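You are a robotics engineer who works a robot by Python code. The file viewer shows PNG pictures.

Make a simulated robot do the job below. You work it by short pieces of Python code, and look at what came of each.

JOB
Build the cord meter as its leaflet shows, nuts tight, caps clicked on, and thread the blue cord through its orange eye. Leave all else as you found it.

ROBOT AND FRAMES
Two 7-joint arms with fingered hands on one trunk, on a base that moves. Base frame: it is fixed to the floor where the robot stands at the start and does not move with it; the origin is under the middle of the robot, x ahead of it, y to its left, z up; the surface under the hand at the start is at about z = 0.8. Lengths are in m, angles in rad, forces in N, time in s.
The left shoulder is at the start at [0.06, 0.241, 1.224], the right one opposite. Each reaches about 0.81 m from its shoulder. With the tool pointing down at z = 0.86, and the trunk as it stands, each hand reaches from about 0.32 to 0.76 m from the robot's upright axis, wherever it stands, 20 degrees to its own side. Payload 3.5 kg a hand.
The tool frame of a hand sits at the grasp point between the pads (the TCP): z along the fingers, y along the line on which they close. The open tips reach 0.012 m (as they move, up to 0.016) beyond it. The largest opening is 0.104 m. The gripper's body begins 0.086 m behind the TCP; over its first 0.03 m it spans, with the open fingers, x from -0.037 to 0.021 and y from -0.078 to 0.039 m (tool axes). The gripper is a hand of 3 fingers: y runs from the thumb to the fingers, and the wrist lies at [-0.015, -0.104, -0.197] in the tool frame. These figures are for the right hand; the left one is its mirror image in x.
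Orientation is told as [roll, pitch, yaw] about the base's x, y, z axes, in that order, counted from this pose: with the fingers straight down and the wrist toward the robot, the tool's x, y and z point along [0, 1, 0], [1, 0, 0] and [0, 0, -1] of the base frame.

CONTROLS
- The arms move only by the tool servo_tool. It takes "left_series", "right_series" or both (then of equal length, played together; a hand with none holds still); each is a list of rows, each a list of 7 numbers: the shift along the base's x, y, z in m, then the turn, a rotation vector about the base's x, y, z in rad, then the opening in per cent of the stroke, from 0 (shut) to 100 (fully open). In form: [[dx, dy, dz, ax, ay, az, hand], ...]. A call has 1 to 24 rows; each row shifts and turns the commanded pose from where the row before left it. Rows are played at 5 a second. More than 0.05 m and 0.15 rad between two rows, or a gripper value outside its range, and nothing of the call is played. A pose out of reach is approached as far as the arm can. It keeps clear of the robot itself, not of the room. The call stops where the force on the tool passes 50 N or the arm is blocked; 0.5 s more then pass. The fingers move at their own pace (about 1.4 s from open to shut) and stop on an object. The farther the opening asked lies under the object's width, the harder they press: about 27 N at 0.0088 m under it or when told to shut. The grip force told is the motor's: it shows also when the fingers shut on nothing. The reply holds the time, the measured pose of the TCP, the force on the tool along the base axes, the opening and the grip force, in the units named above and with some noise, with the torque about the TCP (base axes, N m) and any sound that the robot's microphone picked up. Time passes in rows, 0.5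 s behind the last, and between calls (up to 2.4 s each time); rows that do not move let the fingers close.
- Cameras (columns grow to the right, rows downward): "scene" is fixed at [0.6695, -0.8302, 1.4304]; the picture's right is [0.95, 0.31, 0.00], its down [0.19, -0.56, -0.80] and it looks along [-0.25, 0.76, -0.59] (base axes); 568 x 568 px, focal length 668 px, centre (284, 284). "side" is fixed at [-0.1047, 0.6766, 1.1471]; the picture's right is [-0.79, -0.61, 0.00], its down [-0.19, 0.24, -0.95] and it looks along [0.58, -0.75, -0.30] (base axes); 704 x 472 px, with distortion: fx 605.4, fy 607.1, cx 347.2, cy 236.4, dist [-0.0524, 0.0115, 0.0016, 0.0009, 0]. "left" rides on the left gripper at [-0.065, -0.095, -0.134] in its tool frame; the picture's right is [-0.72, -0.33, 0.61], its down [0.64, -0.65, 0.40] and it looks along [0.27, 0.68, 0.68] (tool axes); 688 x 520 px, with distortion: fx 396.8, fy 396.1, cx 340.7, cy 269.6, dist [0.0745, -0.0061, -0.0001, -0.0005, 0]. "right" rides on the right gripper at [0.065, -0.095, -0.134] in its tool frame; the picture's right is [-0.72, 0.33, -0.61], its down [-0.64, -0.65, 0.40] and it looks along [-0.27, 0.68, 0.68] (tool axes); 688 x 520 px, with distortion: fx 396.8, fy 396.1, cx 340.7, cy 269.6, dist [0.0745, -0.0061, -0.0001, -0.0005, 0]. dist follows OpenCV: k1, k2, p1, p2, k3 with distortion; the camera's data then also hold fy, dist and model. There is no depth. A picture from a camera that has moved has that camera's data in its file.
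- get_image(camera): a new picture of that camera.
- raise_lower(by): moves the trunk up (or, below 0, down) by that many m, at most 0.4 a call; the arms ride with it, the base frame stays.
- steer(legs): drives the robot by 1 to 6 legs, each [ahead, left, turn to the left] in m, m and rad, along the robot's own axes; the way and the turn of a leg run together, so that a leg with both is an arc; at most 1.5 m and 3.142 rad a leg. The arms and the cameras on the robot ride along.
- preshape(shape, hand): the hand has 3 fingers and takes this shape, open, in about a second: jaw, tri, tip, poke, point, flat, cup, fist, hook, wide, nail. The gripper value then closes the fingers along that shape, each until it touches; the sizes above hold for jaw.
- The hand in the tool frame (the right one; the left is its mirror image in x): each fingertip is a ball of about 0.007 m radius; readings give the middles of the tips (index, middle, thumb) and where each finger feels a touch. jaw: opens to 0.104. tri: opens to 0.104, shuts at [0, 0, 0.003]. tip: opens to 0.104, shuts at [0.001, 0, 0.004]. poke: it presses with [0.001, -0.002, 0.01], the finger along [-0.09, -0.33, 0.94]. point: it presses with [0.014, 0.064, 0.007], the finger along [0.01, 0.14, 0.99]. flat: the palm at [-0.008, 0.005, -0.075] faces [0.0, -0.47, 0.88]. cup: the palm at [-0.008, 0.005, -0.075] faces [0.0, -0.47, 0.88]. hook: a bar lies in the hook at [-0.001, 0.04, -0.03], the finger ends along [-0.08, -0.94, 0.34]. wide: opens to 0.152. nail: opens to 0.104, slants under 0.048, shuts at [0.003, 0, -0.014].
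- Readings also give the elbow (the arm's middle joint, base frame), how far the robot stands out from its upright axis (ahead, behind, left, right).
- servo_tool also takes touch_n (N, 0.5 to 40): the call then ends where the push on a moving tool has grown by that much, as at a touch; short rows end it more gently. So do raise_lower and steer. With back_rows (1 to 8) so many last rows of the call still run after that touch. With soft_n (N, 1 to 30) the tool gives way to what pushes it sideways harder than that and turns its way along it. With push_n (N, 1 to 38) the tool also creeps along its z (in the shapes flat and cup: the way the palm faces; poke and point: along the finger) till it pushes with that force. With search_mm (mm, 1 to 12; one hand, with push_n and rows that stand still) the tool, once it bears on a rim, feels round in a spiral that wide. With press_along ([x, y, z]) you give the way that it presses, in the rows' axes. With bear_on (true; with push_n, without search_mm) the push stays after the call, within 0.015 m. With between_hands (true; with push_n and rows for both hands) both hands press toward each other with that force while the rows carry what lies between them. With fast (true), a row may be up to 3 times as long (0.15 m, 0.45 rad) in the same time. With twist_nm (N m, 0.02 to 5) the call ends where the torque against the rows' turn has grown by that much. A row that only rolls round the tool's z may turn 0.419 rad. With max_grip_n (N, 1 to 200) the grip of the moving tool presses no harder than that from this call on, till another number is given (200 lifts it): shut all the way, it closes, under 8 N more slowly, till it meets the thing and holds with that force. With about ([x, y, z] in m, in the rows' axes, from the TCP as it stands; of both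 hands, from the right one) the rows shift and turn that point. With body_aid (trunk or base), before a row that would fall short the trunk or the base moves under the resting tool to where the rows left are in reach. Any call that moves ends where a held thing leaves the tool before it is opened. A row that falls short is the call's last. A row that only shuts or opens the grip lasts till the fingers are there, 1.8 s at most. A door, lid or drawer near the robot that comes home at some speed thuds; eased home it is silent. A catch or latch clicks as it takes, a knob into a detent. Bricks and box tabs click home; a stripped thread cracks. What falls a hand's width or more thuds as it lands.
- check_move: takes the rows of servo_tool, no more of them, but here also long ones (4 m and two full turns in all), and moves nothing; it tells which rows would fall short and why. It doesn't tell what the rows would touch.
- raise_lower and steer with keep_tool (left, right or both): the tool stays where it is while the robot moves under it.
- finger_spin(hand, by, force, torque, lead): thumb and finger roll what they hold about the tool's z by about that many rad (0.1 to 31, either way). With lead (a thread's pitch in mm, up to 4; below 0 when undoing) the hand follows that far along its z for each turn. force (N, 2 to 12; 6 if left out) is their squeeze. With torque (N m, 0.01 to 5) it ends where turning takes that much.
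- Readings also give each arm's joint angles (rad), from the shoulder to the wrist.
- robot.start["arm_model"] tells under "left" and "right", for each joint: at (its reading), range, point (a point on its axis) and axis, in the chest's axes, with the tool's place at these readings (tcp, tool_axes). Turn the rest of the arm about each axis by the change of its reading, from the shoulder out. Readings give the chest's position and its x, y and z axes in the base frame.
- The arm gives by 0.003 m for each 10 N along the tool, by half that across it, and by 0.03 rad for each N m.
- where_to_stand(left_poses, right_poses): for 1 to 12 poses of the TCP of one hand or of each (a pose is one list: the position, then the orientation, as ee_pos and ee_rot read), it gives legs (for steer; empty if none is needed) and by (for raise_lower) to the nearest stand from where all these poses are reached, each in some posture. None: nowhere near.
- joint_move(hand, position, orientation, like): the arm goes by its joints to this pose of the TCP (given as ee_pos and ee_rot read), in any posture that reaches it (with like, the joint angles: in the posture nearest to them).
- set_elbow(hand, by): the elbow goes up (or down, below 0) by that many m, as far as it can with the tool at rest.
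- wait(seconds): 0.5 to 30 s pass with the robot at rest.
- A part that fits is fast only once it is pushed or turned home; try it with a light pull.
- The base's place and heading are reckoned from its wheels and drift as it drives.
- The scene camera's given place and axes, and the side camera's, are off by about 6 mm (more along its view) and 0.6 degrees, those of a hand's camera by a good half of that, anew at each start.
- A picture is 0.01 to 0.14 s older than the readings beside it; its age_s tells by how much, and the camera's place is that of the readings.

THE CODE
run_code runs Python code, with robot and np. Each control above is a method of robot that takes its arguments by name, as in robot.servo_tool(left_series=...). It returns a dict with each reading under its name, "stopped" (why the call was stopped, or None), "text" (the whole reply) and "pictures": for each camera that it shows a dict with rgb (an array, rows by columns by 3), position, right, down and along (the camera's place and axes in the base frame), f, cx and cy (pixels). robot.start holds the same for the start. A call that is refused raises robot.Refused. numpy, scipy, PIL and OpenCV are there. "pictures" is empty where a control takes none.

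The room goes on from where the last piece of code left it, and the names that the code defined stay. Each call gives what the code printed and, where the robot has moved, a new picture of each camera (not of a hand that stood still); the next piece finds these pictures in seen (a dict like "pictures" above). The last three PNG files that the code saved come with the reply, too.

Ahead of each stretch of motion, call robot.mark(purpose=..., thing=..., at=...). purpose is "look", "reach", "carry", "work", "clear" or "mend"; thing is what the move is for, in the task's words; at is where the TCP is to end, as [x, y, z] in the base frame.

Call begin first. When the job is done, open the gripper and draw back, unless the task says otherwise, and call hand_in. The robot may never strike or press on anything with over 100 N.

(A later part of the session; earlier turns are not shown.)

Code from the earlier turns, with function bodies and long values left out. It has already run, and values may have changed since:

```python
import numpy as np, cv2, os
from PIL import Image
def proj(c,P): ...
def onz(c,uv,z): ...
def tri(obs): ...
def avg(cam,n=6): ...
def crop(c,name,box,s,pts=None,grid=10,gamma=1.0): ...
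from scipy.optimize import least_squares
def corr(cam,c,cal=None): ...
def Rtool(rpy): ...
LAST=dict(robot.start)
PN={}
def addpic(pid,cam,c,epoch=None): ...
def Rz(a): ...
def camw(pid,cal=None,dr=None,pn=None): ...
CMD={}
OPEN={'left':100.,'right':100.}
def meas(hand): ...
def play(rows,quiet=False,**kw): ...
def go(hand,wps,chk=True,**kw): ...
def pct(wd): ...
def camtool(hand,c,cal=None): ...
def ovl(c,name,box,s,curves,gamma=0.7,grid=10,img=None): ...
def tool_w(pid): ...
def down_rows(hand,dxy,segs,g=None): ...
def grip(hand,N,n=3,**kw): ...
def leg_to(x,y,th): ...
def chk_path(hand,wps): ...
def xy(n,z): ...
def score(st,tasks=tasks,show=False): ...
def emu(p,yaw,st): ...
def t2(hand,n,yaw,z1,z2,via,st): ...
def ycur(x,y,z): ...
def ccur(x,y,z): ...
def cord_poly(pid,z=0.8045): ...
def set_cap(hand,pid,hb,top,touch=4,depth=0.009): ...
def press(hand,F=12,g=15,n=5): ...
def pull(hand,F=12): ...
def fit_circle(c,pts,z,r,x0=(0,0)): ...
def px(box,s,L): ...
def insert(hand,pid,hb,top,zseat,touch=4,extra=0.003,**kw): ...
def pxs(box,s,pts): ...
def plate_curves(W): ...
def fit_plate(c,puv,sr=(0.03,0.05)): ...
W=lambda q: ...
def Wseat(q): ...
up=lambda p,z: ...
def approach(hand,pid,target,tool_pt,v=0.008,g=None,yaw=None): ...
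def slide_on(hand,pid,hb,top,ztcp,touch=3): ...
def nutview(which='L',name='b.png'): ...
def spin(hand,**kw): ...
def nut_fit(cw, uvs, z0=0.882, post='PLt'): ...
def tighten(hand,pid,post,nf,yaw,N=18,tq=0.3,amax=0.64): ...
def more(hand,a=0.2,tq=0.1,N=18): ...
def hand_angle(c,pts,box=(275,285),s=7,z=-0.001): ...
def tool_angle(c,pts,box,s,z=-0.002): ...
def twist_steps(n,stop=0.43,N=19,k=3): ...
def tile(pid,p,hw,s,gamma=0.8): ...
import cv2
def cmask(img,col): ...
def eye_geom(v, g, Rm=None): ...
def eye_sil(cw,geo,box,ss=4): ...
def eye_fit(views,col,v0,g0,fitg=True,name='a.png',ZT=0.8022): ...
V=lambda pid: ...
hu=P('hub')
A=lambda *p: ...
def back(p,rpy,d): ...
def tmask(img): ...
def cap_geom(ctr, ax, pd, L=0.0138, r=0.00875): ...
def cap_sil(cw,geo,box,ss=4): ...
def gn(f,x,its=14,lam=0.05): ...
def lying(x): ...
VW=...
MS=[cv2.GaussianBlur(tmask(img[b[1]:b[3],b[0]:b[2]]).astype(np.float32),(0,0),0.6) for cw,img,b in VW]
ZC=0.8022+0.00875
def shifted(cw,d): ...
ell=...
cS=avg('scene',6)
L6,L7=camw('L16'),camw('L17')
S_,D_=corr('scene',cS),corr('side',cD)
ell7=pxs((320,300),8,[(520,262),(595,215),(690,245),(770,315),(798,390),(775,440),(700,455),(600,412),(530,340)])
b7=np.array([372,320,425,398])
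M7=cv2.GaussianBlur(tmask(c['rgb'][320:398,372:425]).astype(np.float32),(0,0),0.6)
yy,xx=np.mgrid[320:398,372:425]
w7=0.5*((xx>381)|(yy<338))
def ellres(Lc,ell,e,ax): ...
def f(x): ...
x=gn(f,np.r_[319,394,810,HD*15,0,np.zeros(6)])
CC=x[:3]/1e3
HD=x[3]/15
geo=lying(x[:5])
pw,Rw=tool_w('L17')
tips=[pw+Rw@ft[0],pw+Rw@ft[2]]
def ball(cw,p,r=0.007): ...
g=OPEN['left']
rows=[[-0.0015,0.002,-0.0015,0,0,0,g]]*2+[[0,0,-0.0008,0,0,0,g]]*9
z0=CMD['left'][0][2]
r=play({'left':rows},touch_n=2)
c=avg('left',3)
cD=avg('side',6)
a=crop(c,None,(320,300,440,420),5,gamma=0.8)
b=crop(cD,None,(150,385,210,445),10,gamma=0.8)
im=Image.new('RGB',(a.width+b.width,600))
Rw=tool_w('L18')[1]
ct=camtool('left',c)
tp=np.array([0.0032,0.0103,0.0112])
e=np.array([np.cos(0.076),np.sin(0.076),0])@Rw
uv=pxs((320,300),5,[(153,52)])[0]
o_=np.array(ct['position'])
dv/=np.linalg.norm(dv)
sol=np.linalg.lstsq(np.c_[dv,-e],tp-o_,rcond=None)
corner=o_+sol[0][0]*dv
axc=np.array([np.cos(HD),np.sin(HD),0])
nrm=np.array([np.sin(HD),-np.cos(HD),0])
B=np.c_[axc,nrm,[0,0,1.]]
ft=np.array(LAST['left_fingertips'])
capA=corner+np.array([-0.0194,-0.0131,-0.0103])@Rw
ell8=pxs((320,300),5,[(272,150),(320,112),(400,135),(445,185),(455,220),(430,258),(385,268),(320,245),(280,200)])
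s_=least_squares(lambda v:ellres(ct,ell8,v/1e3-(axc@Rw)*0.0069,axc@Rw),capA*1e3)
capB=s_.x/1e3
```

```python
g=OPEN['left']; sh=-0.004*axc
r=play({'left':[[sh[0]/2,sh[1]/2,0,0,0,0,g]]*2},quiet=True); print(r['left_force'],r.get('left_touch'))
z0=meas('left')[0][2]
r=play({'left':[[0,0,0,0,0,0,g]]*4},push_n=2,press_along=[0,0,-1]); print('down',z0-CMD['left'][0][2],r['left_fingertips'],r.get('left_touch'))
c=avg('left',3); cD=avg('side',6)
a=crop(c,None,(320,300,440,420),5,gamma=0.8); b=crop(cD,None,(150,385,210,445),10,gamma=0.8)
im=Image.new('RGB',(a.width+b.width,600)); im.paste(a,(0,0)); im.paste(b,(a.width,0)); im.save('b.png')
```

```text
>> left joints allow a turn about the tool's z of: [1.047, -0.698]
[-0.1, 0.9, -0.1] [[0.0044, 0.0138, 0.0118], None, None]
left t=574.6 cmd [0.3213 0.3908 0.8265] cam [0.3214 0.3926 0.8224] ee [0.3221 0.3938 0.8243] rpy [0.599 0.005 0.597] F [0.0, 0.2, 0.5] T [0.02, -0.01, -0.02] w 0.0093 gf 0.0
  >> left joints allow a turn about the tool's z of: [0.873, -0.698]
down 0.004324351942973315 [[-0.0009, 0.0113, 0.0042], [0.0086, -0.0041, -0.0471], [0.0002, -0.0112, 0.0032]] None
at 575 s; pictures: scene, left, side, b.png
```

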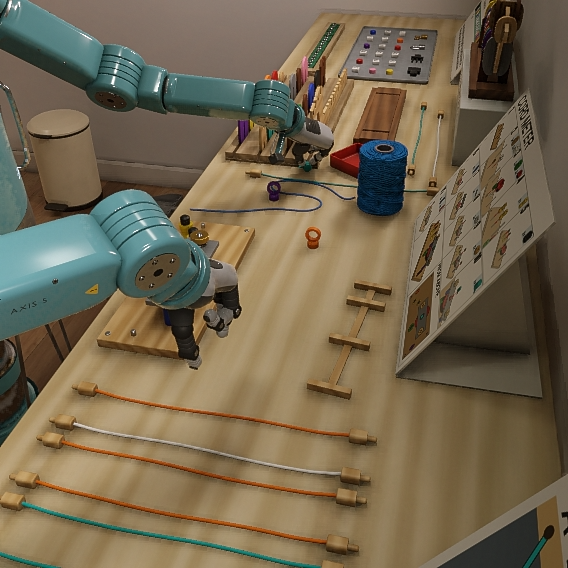

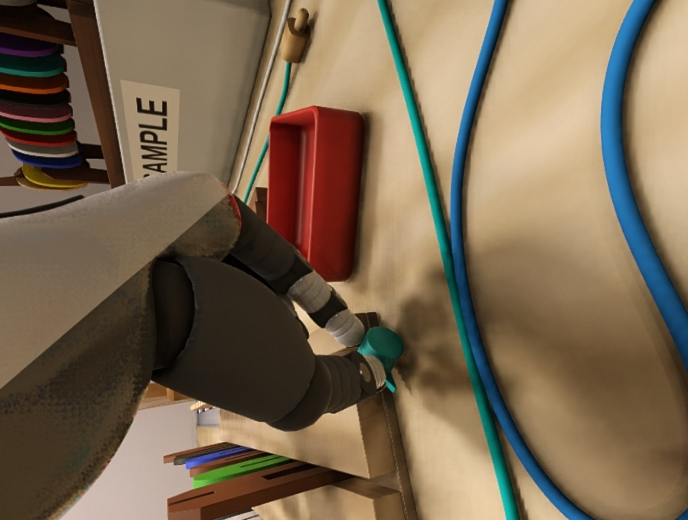

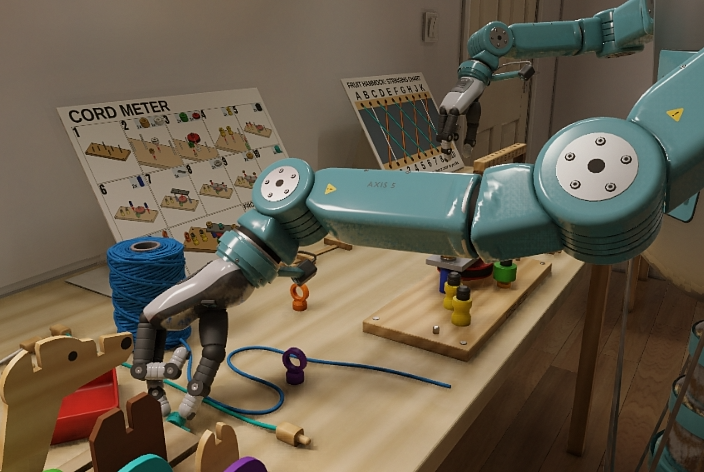

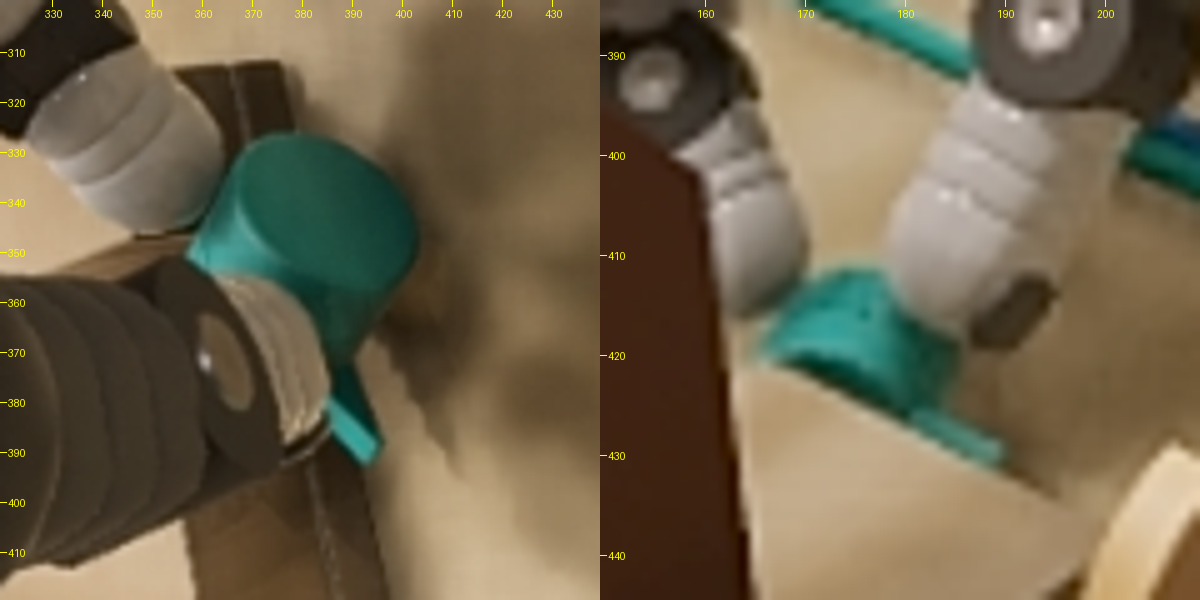

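```python
sd=-nrm*0.002; z0=CMD['left'][0][2]
r=play({'left':[[0,0,0,0,0,0,g]]*2+[[sd[0],sd[1],0,0,0,0,g]]*8},push_n=2,press_along=[0,0,-1]); print('down',z0-CMD['left'][0][2],r['left_fingertips'],r.get('left_touch'))
c=avg('left',3); cD=avg('side',6); cS=avg('scene',6)
a=crop(c,None,(320,300,440,420),5,gamma=0.8); b=crop(cD,None,(160,385,220,445),10,gamma=0.8)
im=Image.new('RGB',(a.width+b.width,600)); im.paste(a,(0,0)); im.paste(b,(a.width,0)); im.save('b.png')
```

```text
left t=577.1 cmd [0.3083 0.3833 0.8224] cam [0.3111 0.3835 0.8227] ee [0.3107 0.3836 0.8249] rpy [ 0.6   -0.001  0.594] F [1.8, 0.8, 3.1] T [0.03, -0.01, 0.0] w 0.0078 gf 0.0
  >> left joints allow a turn about the tool's z of: [1.047, -0.698]
down -0.00033957268655415707 [[-0.0009, 0.0113, 0.0042], [0.0086, -0.0041, -0.0471], [0.0002, -0.0112, 0.0032]] [[-0.0028, 0.0074, 0.0083], None, None]
at 577 s; pictures: scene, left, side, b.png
```

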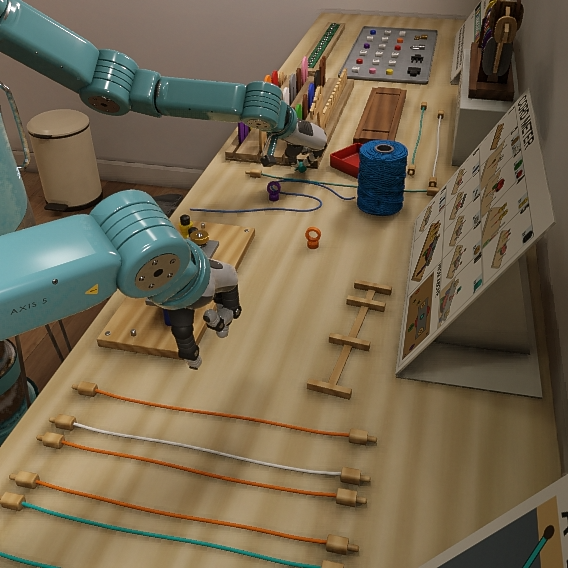

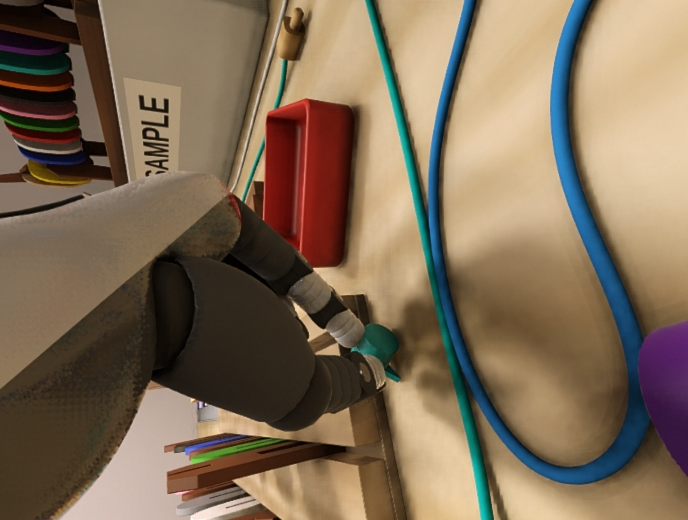

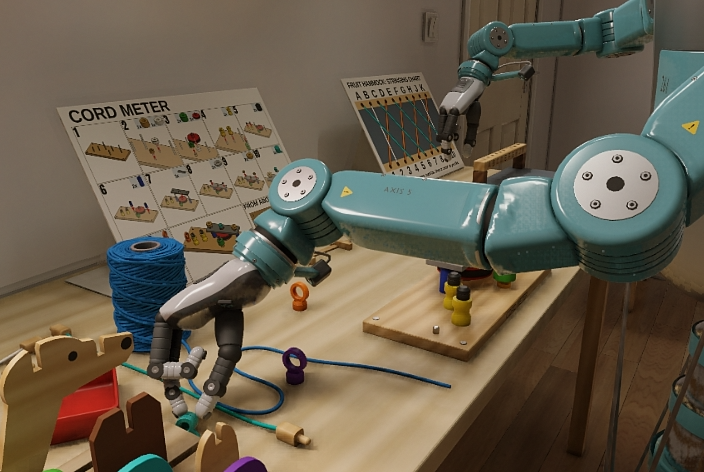

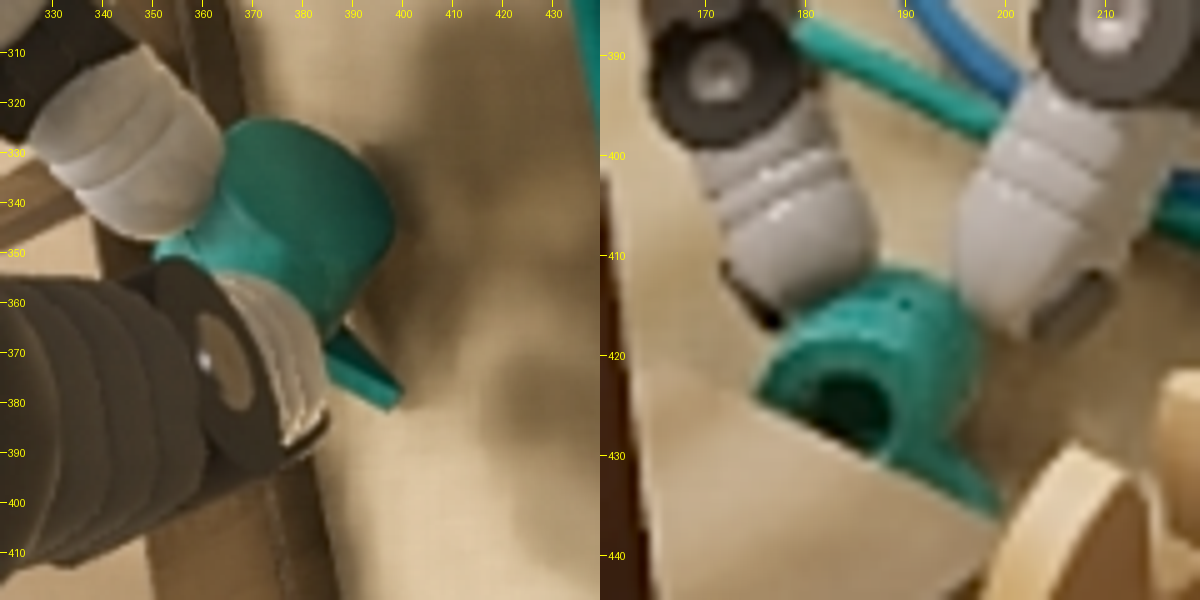

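```python
addpic('L19','left',c); pw,Rw=tool_w('L19'); L9=camw('L19'); D_=corr('side',cD); ft=np.array(LAST['left_fingertips'])
tips=[pw+Rw@ft[0],pw+Rw@ft[2]]; print('tips in side px',proj(D_,np.array(tips)))
b9=np.array([345,316,408,388]); M9=cv2.GaussianBlur(tmask(c['rgb'][316:388,345:408]).astype(np.float32),(0,0),0.6)
fing=np.zeros((600,600),np.uint8); cv2.fillPoly(fing,[np.array([(0,0),(140,35),(232,130),(222,205),(180,248),(215,268),(270,268),(305,300),(335,370),(335,430),(0,600)])],1)
w9=1-cv2.resize(fing.astype(np.float32),(120,120),interpolation=cv2.INTER_AREA)[16:88,25:88]
bD=np.array([170,405,205,442]); MD=cv2.GaussianBlur(tmask(cD['rgb'][405:442,170:205]).astype(np.float32),(0,0),0.6)
occ=np.zeros((600,600),np.uint8); cv2.fillPoly(occ,[np.array([(0,310),(150,392),(400,510),(440,450),(600,450),(600,600),(0,600)]),np.array([(100,200),(290,200),(282,272),(230,300),(175,340),(110,300)]),np.array([(345,200),(345,280),(380,330),(420,350),(520,330),(520,200)]),np.array([(150,380),(250,360),(300,400),(300,470)])],1)
wD=1-cv2.resize(occ.astype(np.float32),(60,60),interpolation=cv2.INTER_AREA)[20:57,10:45]
tipobs=pxs((160,385),10,[(202,243),(428,258)])
def f(x):
    g=lying(x[:5]); Dc=dict(D_); Dc=shifted(D_,np.array(D_['right'])*x[5]/1e3+np.array(D_['down'])*x[6]/1e3); h=x[3]/15; ax=np.array([np.cos(h),np.sin(h),0]); q=tips[0]-x[:3]/1e3
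    dist=np.linalg.norm(q-ax*(q@ax))
    return np.r_[((cap_sil(L9,g,b9)-M9)*w9*0.5).ravel(),((cap_sil(Dc,g,bD)-MD)*wD).ravel(),(proj(Dc,np.array(tips))-tipobs).ravel()/0.7,(dist-0.0152)/0.0007,(x[2]-810)/2]
x=gn(f,np.r_[309,387,809.5,HD*15+1,-6,0,0]); print(x,'heading',np.degrees(x[3]/15),'elev',np.degrees(x[4]/15))
CC=x[:3]/1e3; HD=x[3]/15; geo=lying(x[:5]); axc=np.array([np.cos(HD),np.sin(HD),0]); nrm=np.array([np.sin(HD),-np.cos(HD),0]); B=np.c_[axc,nrm,[0,0,1.]]
print('tips rel (axial, side, up)',(tips[0]-CC)@B,(tips[1]-CC)@B)
Dc=shifted(D_,np.array(D_['right'])*x[5]/1e3+np.array(D_['down'])*x[6]/1e3)
a=ovl(L9,None,(330,305,420,395),7,[q[::2] if len(q)>10 else q for q in geo]); b=ovl(Dc,None,(160,385,220,445),10,[geo[0][::2],geo[1][::2],geo[2],np.r_[ball(Dc,tips[0]),ball(Dc,tips[1])]])
im=Image.new('RGB',(a.width+b.width,630)); im.paste(a,(0,0)); im.paste(b,(a.width,0)); im.save('b.png')
print('rack edge',onz(L9,np.array([[343,296],[352,400],[361,519]]),0.8203-0.001))
```

```text
tips in side px [[177.8584 411.5272]
 [200.9648 411.5792]]
[310.1919 389.7186 808.078   30.6056  -7.7397  -1.6214   1.9707] heading 116.90472017054154 elev -29.56358765853811
tips rel (axial, side, up) [-0.0045  0.0077  0.0107] [-0.007  -0.0147  0.0121]
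rack edge [[0.336  0.392  0.8193]
 [0.2888 0.3976 0.8193]
 [0.2396 0.4047 0.8193]]
at 577 s; pictures: b.png
```

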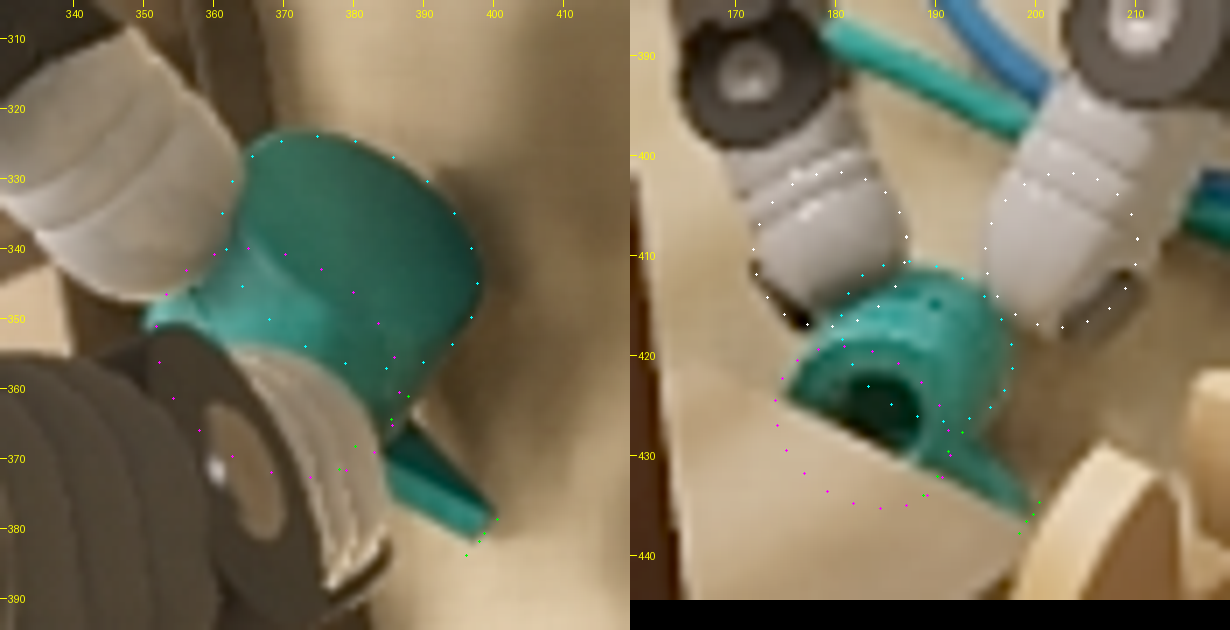

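```python
yw=HD-np.pi/2; oP=[0.6,0,yw]; Rn=Rtool(oP); mid_t=np.array([0.0,-0.001,0.0036])
Cg=tips[0]-B@np.array([-0.0043,0.0083,0.0111]); print(Cg,CC)
tgt=Cg-0.0025*axc-Rn@mid_t; d=tgt-pw; print(d); p0=CMD['left'][0].copy()
r=go('left',[(p0+[d[0]*.5,d[1]*.5,0.002],[0.6,0,(yw+0.595)/2],pct(0.025)),(p0+[d[0],d[1],0.001],oP,pct(0.025))],n=4,ease=(False,False),v=0.003,blend=0.001,quiet=True); print(r['left_fingertips'],r.get('left_touch'))
r=play({'left':down_rows('left',[0,0],[(0.008,0.002),(-d[2]+0.001-0.008,0.001)])},touch_n=2.5); print(r['left_fingertips'],r.get('left_touch'))
c=avg('left',3); cD=avg('side',6); cS=avg('scene',6)
a=crop(c,None,(300,290,420,410),5,gamma=0.8); b=crop(cD,None,(160,385,220,445),10,gamma=0.8)
im=Image.new('RGB',(a.width+b.width,600)); im.paste(a,(0,0)); im.paste(b,(a.width,0)); im.save('b.png')
```

```text
[0.3097 0.3892 0.8076] [0.3102 0.3897 0.8081]
[ 0.0021  0.0042 -0.0121]
  >> left joints allow a turn about the tool's z of: [1.047, -0.873]
[[0.0003, 0.0191, 0.0037], [0.0086, -0.0041, -0.0471], [-0.0001, -0.021, 0.0026]] None
left t=580.8 cmd [0.3131 0.3877 0.8106] cam [0.3105 0.3887 0.8103] ee [0.3113 0.3873 0.8129] rpy [ 0.599 -0.001  0.473] F [0.2, 0.1, 1.2] T [-0.02, 0.03, -0.02] w 0.0256 gf 0.0
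  >> left joints allow a turn about the tool's z of: [1.047, -0.873]
[[0.0003, 0.0191, 0.0037], [0.0086, -0.0041, -0.0471], [-0.0001, -0.021, 0.0026]] [[-0.0025, 0.0209, 0.0118], None, [-0.0029, -0.0243, 0.0127]]
at 581 s; pictures: scene, left, side, b.png
```

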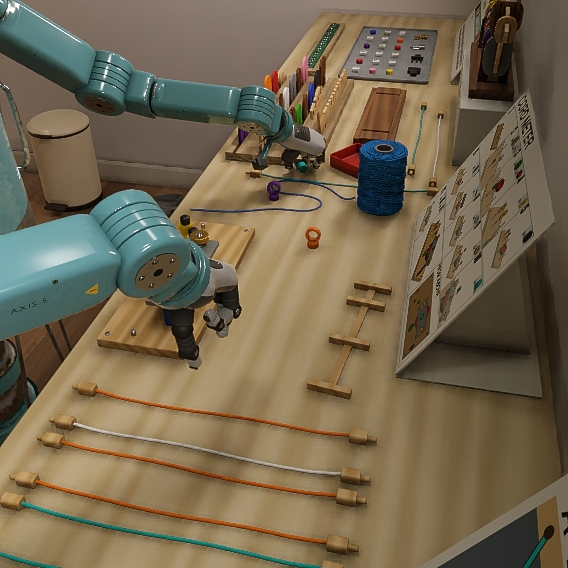

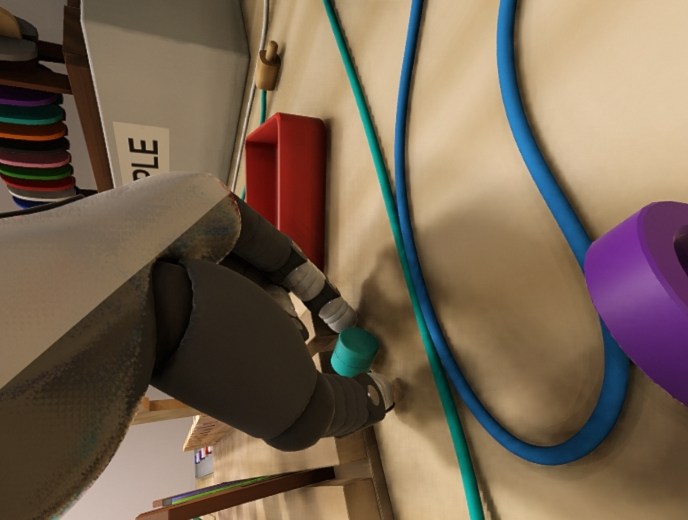

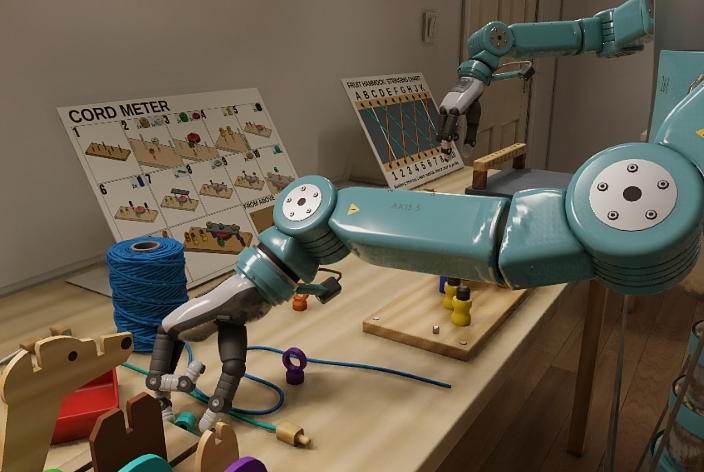

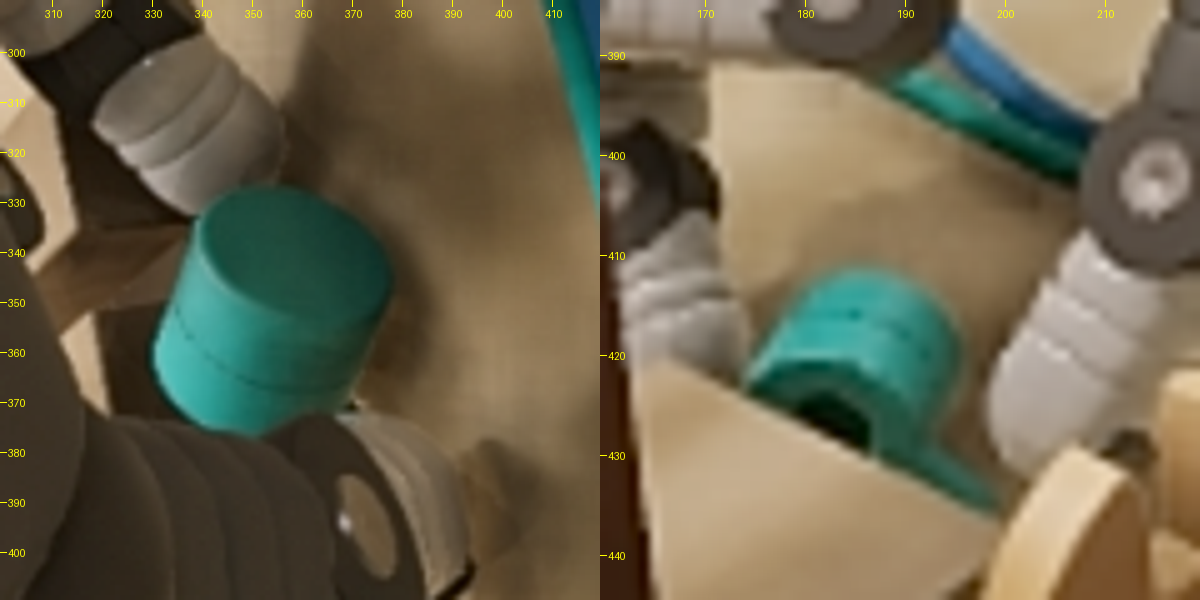

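```python
addpic('L20','left',c); pw,Rw=tool_w('L20'); L0_=camw('L20'); ft=np.array(LAST['left_fingertips']); tips=[pw+Rw@ft[0],pw+Rw@ft[2]]
ztab=np.mean([(pw+Rw@np.array(q))[2] for q in([-0.0025,0.0209,0.0118],[-0.0029,-0.0243,0.0127])]); print('table',ztab)
ellA=pxs((300,290),5,[(200,225),(260,186),(330,205),(380,245),(392,280),(365,315),(315,323),(255,303),(212,262)])
ellB=pxs((300,290),5,[(153,355),(165,390),(195,418),(235,434)])
def f(v):
    h=v[2]/15; ax=np.array([np.cos(h),np.sin(h),0]); cc=np.r_[v[:2],v[3]]/1e3
    return np.r_[ellres(L0_,ellA,cc-ax*0.0069,ax),ellres(L0_,ellB,cc+ax*0.0069,ax),(v[3]-(ztab+0.00875)*1e3)/0.5]
s_=least_squares(f,np.r_[310,390,HD*15,808]); v=s_.x; print(v,np.degrees(v[2]/15),np.round(s_.fun,1))
CC=np.r_[v[:2],v[3]]/1e3; HD=v[2]/15; axc=np.array([np.cos(HD),np.sin(HD),0]); nrm=np.array([np.sin(HD),-np.cos(HD),0]); B=np.c_[axc,nrm,[0,0,1.]]
print('tips rel (axial, side, up)',(tips[0]-CC)@B,(tips[1]-CC)@B)
```

```text
table 0.7986125424785957
[309.4504 390.5591  32.7922 808.1555] 125.25706068136412 [-0.5  0.8 -0.6  0.3  1.1  0.7 -0.1 -1.7 -2.3  2.7  2.4  1.5  0.1  1.6]
tips rel (axial, side, up) [-0.0039  0.0175 -0.0008] [ 0.0009 -0.0223 -0.0001]
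at 581 s; pictures: none, as the robot has not moved
```

```python
bA=np.array([325,321,385,380]); MA=cv2.GaussianBlur(tmask(c['rgb'][321:380,325:385]).astype(np.float32),(0,0),0.6); yy,xx=np.mgrid[321:380,325:385]; wA=((yy<371)|((yy<375)&(xx<350))).astype(float)
def geoA(v):
    h=v[3]/15; ax=np.array([np.cos(h),np.sin(h),0]); side=np.array([-ax[1],ax[0],0]); return cap_geom(v[:3]/1e3,ax,side*0.87-np.array([0,0,0.5]),L=v[4]/1e3,r=v[5]/1e3),ax
def f(v):
    g_,ax=geoA(v); e=v[:3]/1e3-ax*v[4]/2e3
    rr=np.array(ellres(L0_,ellA,e,ax))+(0.0085-(v[5]/1e3-0.0003))/0.0004
    return np.r_[((cap_sil(L0_,g_,bA)-MA)*wA*0.5).ravel(),rr,(v[2]-ztab*1e3-v[5])/0.5,(v[4]-13.8)/0.5,(v[5]-8.75)/0.2]
v=gn(f,np.r_[CC*1e3,HD*15,13.8,8.75]); print(v,np.degrees(v[3]/15))
g_,axc=geoA(v); CC=v[:3]/1e3; HD=v[3]/15; nrm=np.array([np.sin(HD),-np.cos(HD),0]); B=np.c_[axc,nrm,[0,0,1.]]
print('tips rel (axial, side, up)',(tips[0]-CC)@B,(tips[1]-CC)@B)
ovl(L0_,'a.png',(310,305,400,395),9,[q[::2] if len(q)>10 else q for q in g_])
```

```text
[309.5324 391.8493 807.6267  32.5796  14.6046   8.8264] 124.44478742596759
tips rel (axial, side, up) [-0.0047  0.0168 -0.0002] [-0.0005 -0.0231  0.0004]
at 581 s; pictures: a.png
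```

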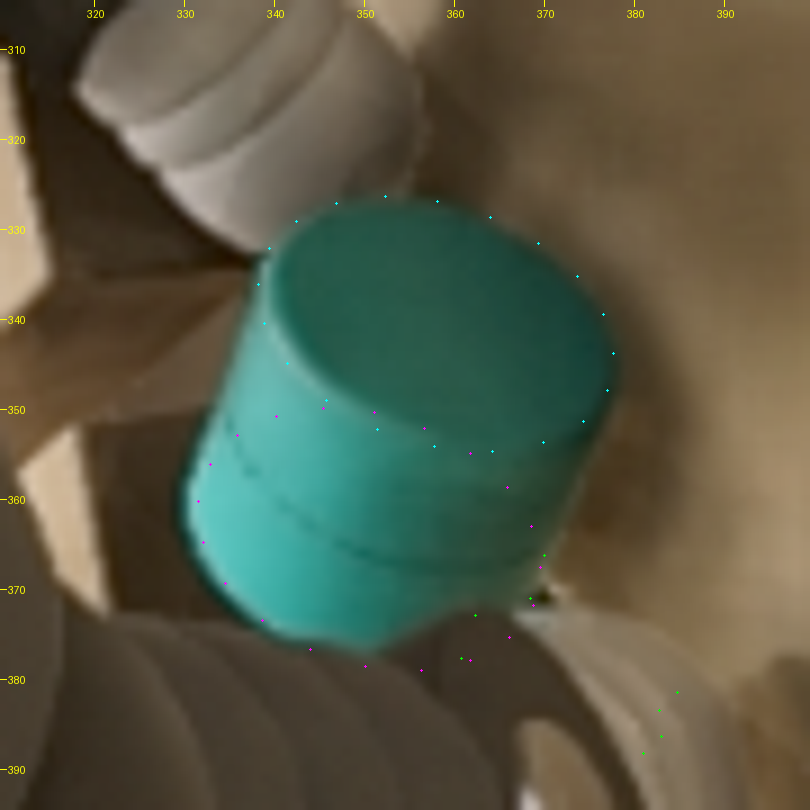

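```python
piv=tips[0]*0.75+tips[1]*0.25; da=0.10; dd=piv+Rz(da)@(pw-piv)-pw; g=OPEN['left']
r=play({'left':[[dd[0]/2,dd[1]/2,0.0002,0,0,da/2,g]]*2+[[0,0,0,0,0,0,0]]*3},max_grip_n=5); print(r['left_fingertips'],r.get('left_touch'))
if r['left_grip_force']<3.5: r=grip('left',5,n=2)
c=avg('left',3); cD=avg('side',6)
a=crop(c,None,(300,290,420,410),5,gamma=0.8); b=crop(cD,None,(160,385,220,445),10,gamma=0.8)
im=Image.new('RGB',(a.width+b.width,600)); im.paste(a,(0,0)); im.paste(b,(a.width,0)); im.save('b.png')
```

```text
left t=582.6 cmd [0.3138 0.387  0.811 ] cam [0.3117 0.3856 0.8093] ee [0.3127 0.3866 0.8128] rpy [ 0.6   -0.003  0.567] F [-0.1, 0.9, 1.1] T [-0.02, -0.02, 0.0] w 0.0155 gf 3.3
  >> left joints allow a turn about the tool's z of: [1.047, -0.698]
[[-0.001, 0.0123, 0.0037], [0.0089, -0.0035, -0.0506], [-0.0001, -0.0163, 0.003]] [[-0.0015, 0.0083, 0.0046], None, [0.0, -0.011, 0.0043]]
left t=583.1 cmd [0.3138 0.387  0.811 ] cam [0.3118 0.3857 0.8094] ee [0.3127 0.3866 0.8129] rpy [ 0.6   -0.003  0.567] F [-0.3, 0.4, 0.5] T [0.01, 0.04, -0.03] w 0.0153 gf 2.7
  >> left joints allow a turn about the tool's z of: [1.047, -0.698]
[[-0.001, 0.0123, 0.0037], [0.0089, -0.0034, -0.0527], [-0.0001, -0.0163, 0.003]] [[-0.0013, 0.008, 0.0051], None, [0.001, -0.0109, 0.0041]]
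at 583 s; pictures: scene, left, side, b.png
```

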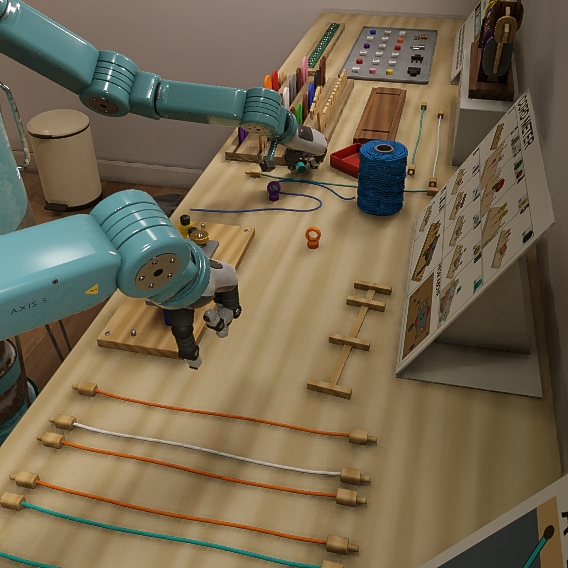

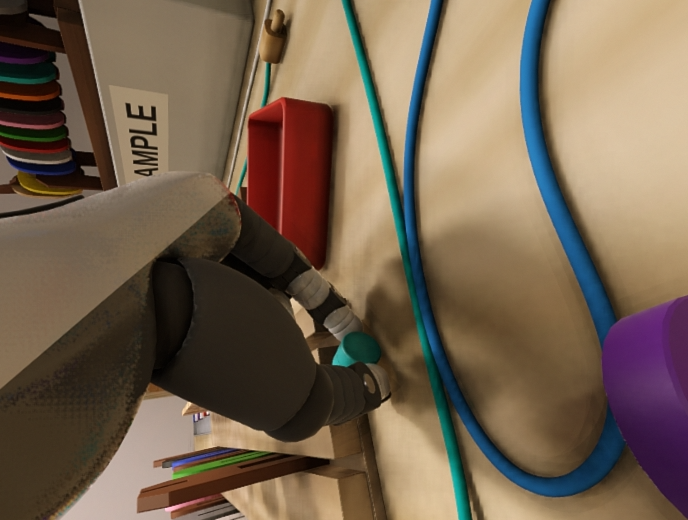

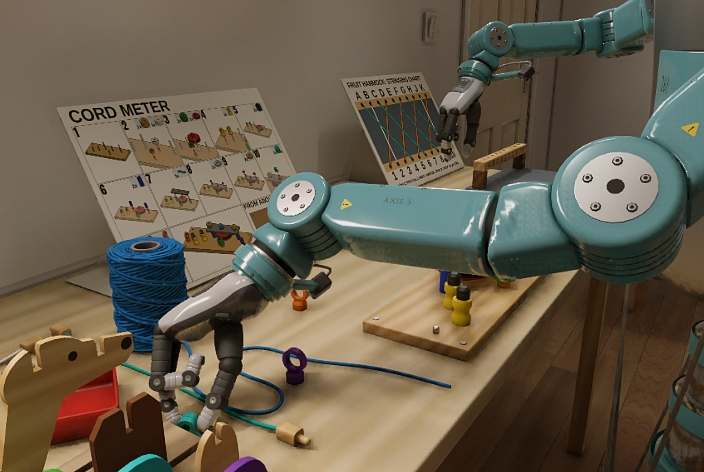

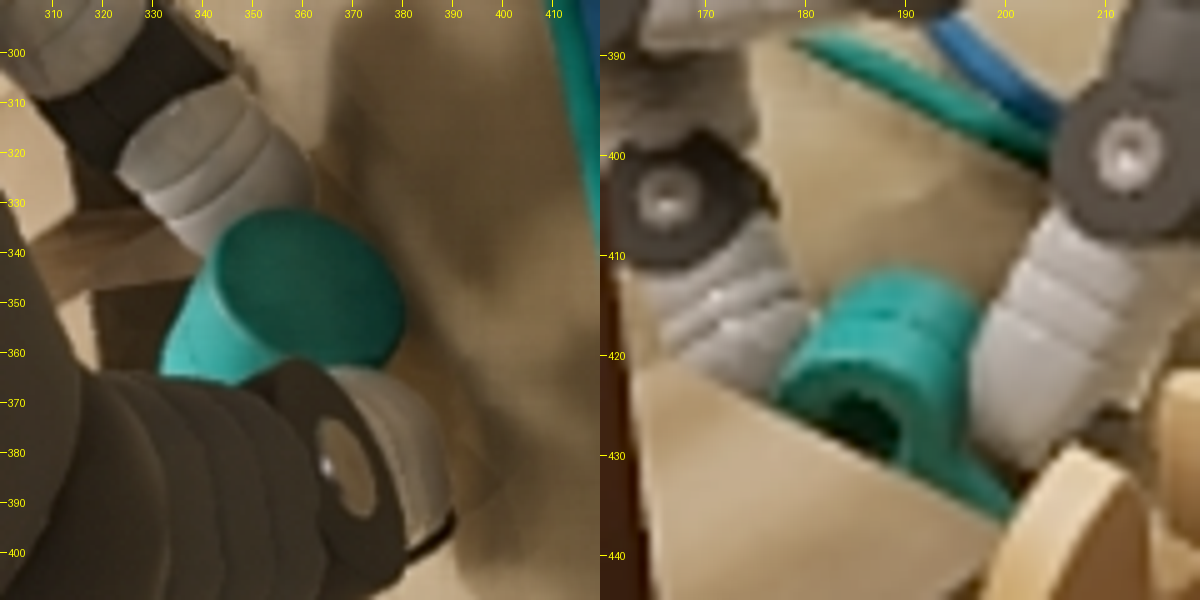

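```python
p0=CMD['left'][0].copy(); c0=c
r=go('left',[(p0+[0.001,-0.003,0.008],None,None),(p0+[0.003,-0.012,0.02],None,None)],v=0.007,blend=0.003); print(r['left_fingertips'],r.get('left_touch'))
c=avg('left',3); cD=avg('side',6)
a=crop(c,None,(300,290,420,410),5,gamma=0.8); b=crop(cD,None,(165,360,225,420),10,gamma=0.8)
im=Image.new('RGB',(a.width+b.width,600)); im.paste(a,(0,0)); im.paste(b,(a.width,0)); im.save('b.png')
q=[0.43,-0.04]
for roll,yaw in((-0.75,0.5),(-0.85,0.5),(-0.85,0.7),(-0.75,0.3)):
    o2=[roll,0,yaw]
    print(o2,chk_path('left',[([0.35,0.30,0.88],[0.45,0,0.55]),([0.37,0.12,0.90],[-0.1,0,0.5]),([q[0],q[1],0.87],o2),([q[0],q[1],0.810],o2),([q[0],q[1],0.86],o2),([q[0],q[1],0.86],-0.5),([q[0],q[1],0.812],-0.5),([q[0],q[1],0.90],-0.5),(up(hu,0.912),0.1),(up(hu,0.875),0.1)])[:200])
```

```text
left t=584.6 cmd [0.3168 0.375  0.831 ] cam [0.3146 0.3748 0.8306] ee [0.3148 0.3744 0.8316] rpy [ 0.602 -0.002  0.566] F [-0.6, -0.1, 0.0] T [0.0, -0.02, 0.01] w 0.0153 gf 3.0
  >> left joints allow a turn about the tool's z of: [1.222, -0.873]
[[-0.001, 0.0123, 0.0037], [0.0089, -0.0034, -0.0527], [-0.0001, -0.0163, 0.003]] [[-0.001, 0.0075, 0.0036], None, [-0.0002, -0.0101, 0.0039]]
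[-0.75, 0, 0.5] every row is in reach
[-0.85, 0, 0.5] every row is in reach
[-0.85, 0, 0.7] every row is in reach
[-0.75, 0, 0.3] every row is in reach
at 585 s; pictures: scene, left, side, b.png
```

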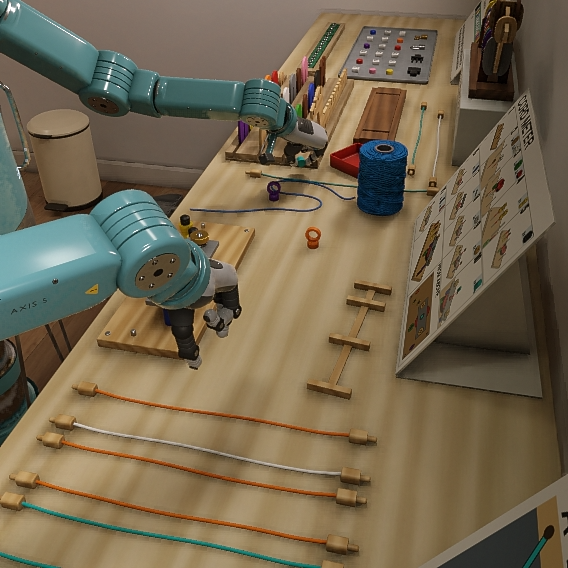

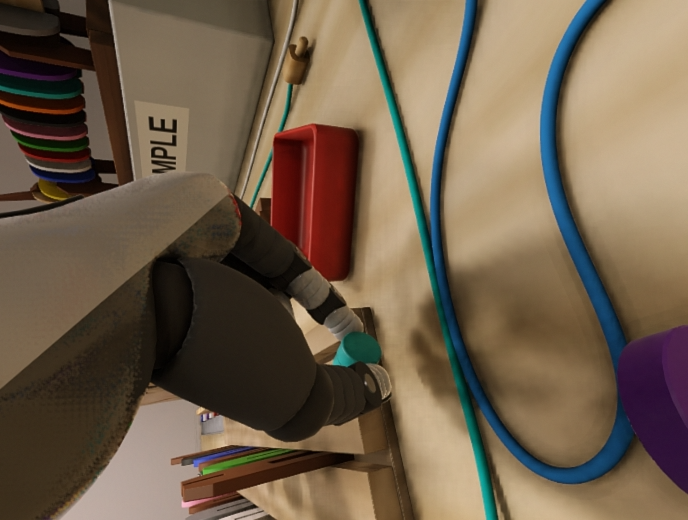

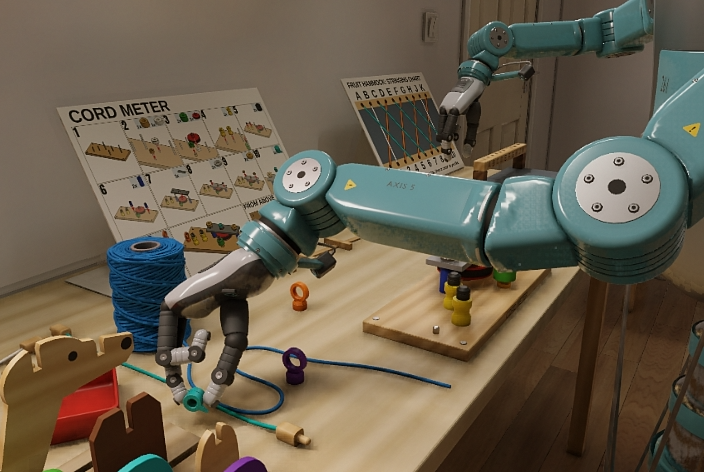

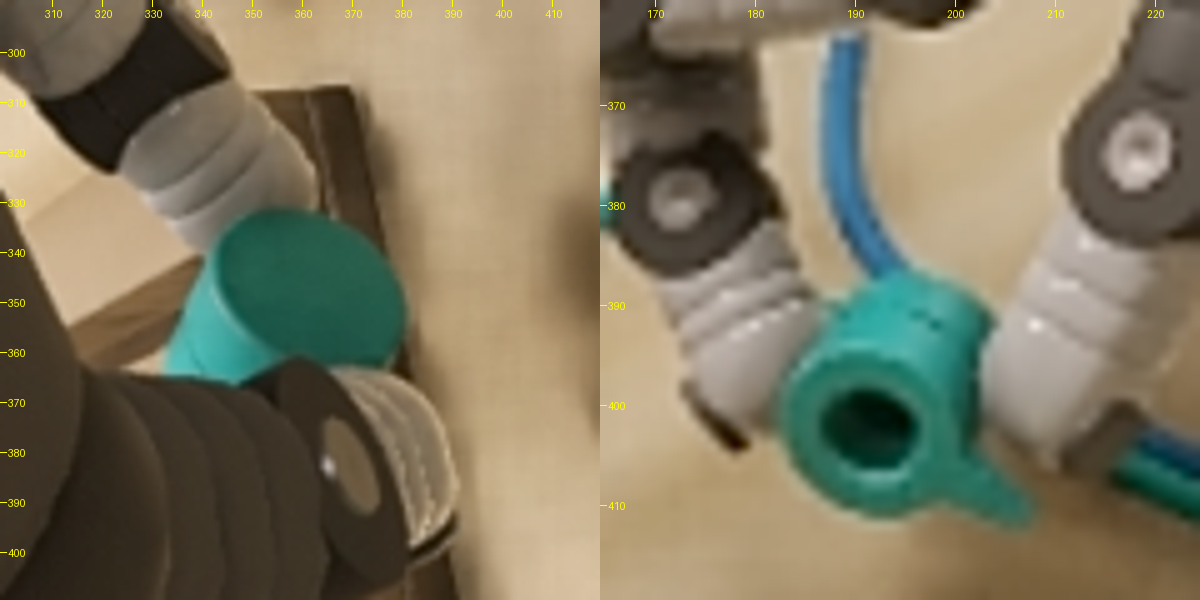

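```python
import inspect
c=avg('left'); crop(c,'a.png',(0,0,688,520),2,grid=40)
c=avg('scene'); crop(c,'b.png',(0,0,568,568),2,grid=40)
c=avg('side'); crop(c,'c.png',(0,0,704,472),2,grid=40)
```

```text
at 585 s; pictures: a.png, b.png, c.png
```

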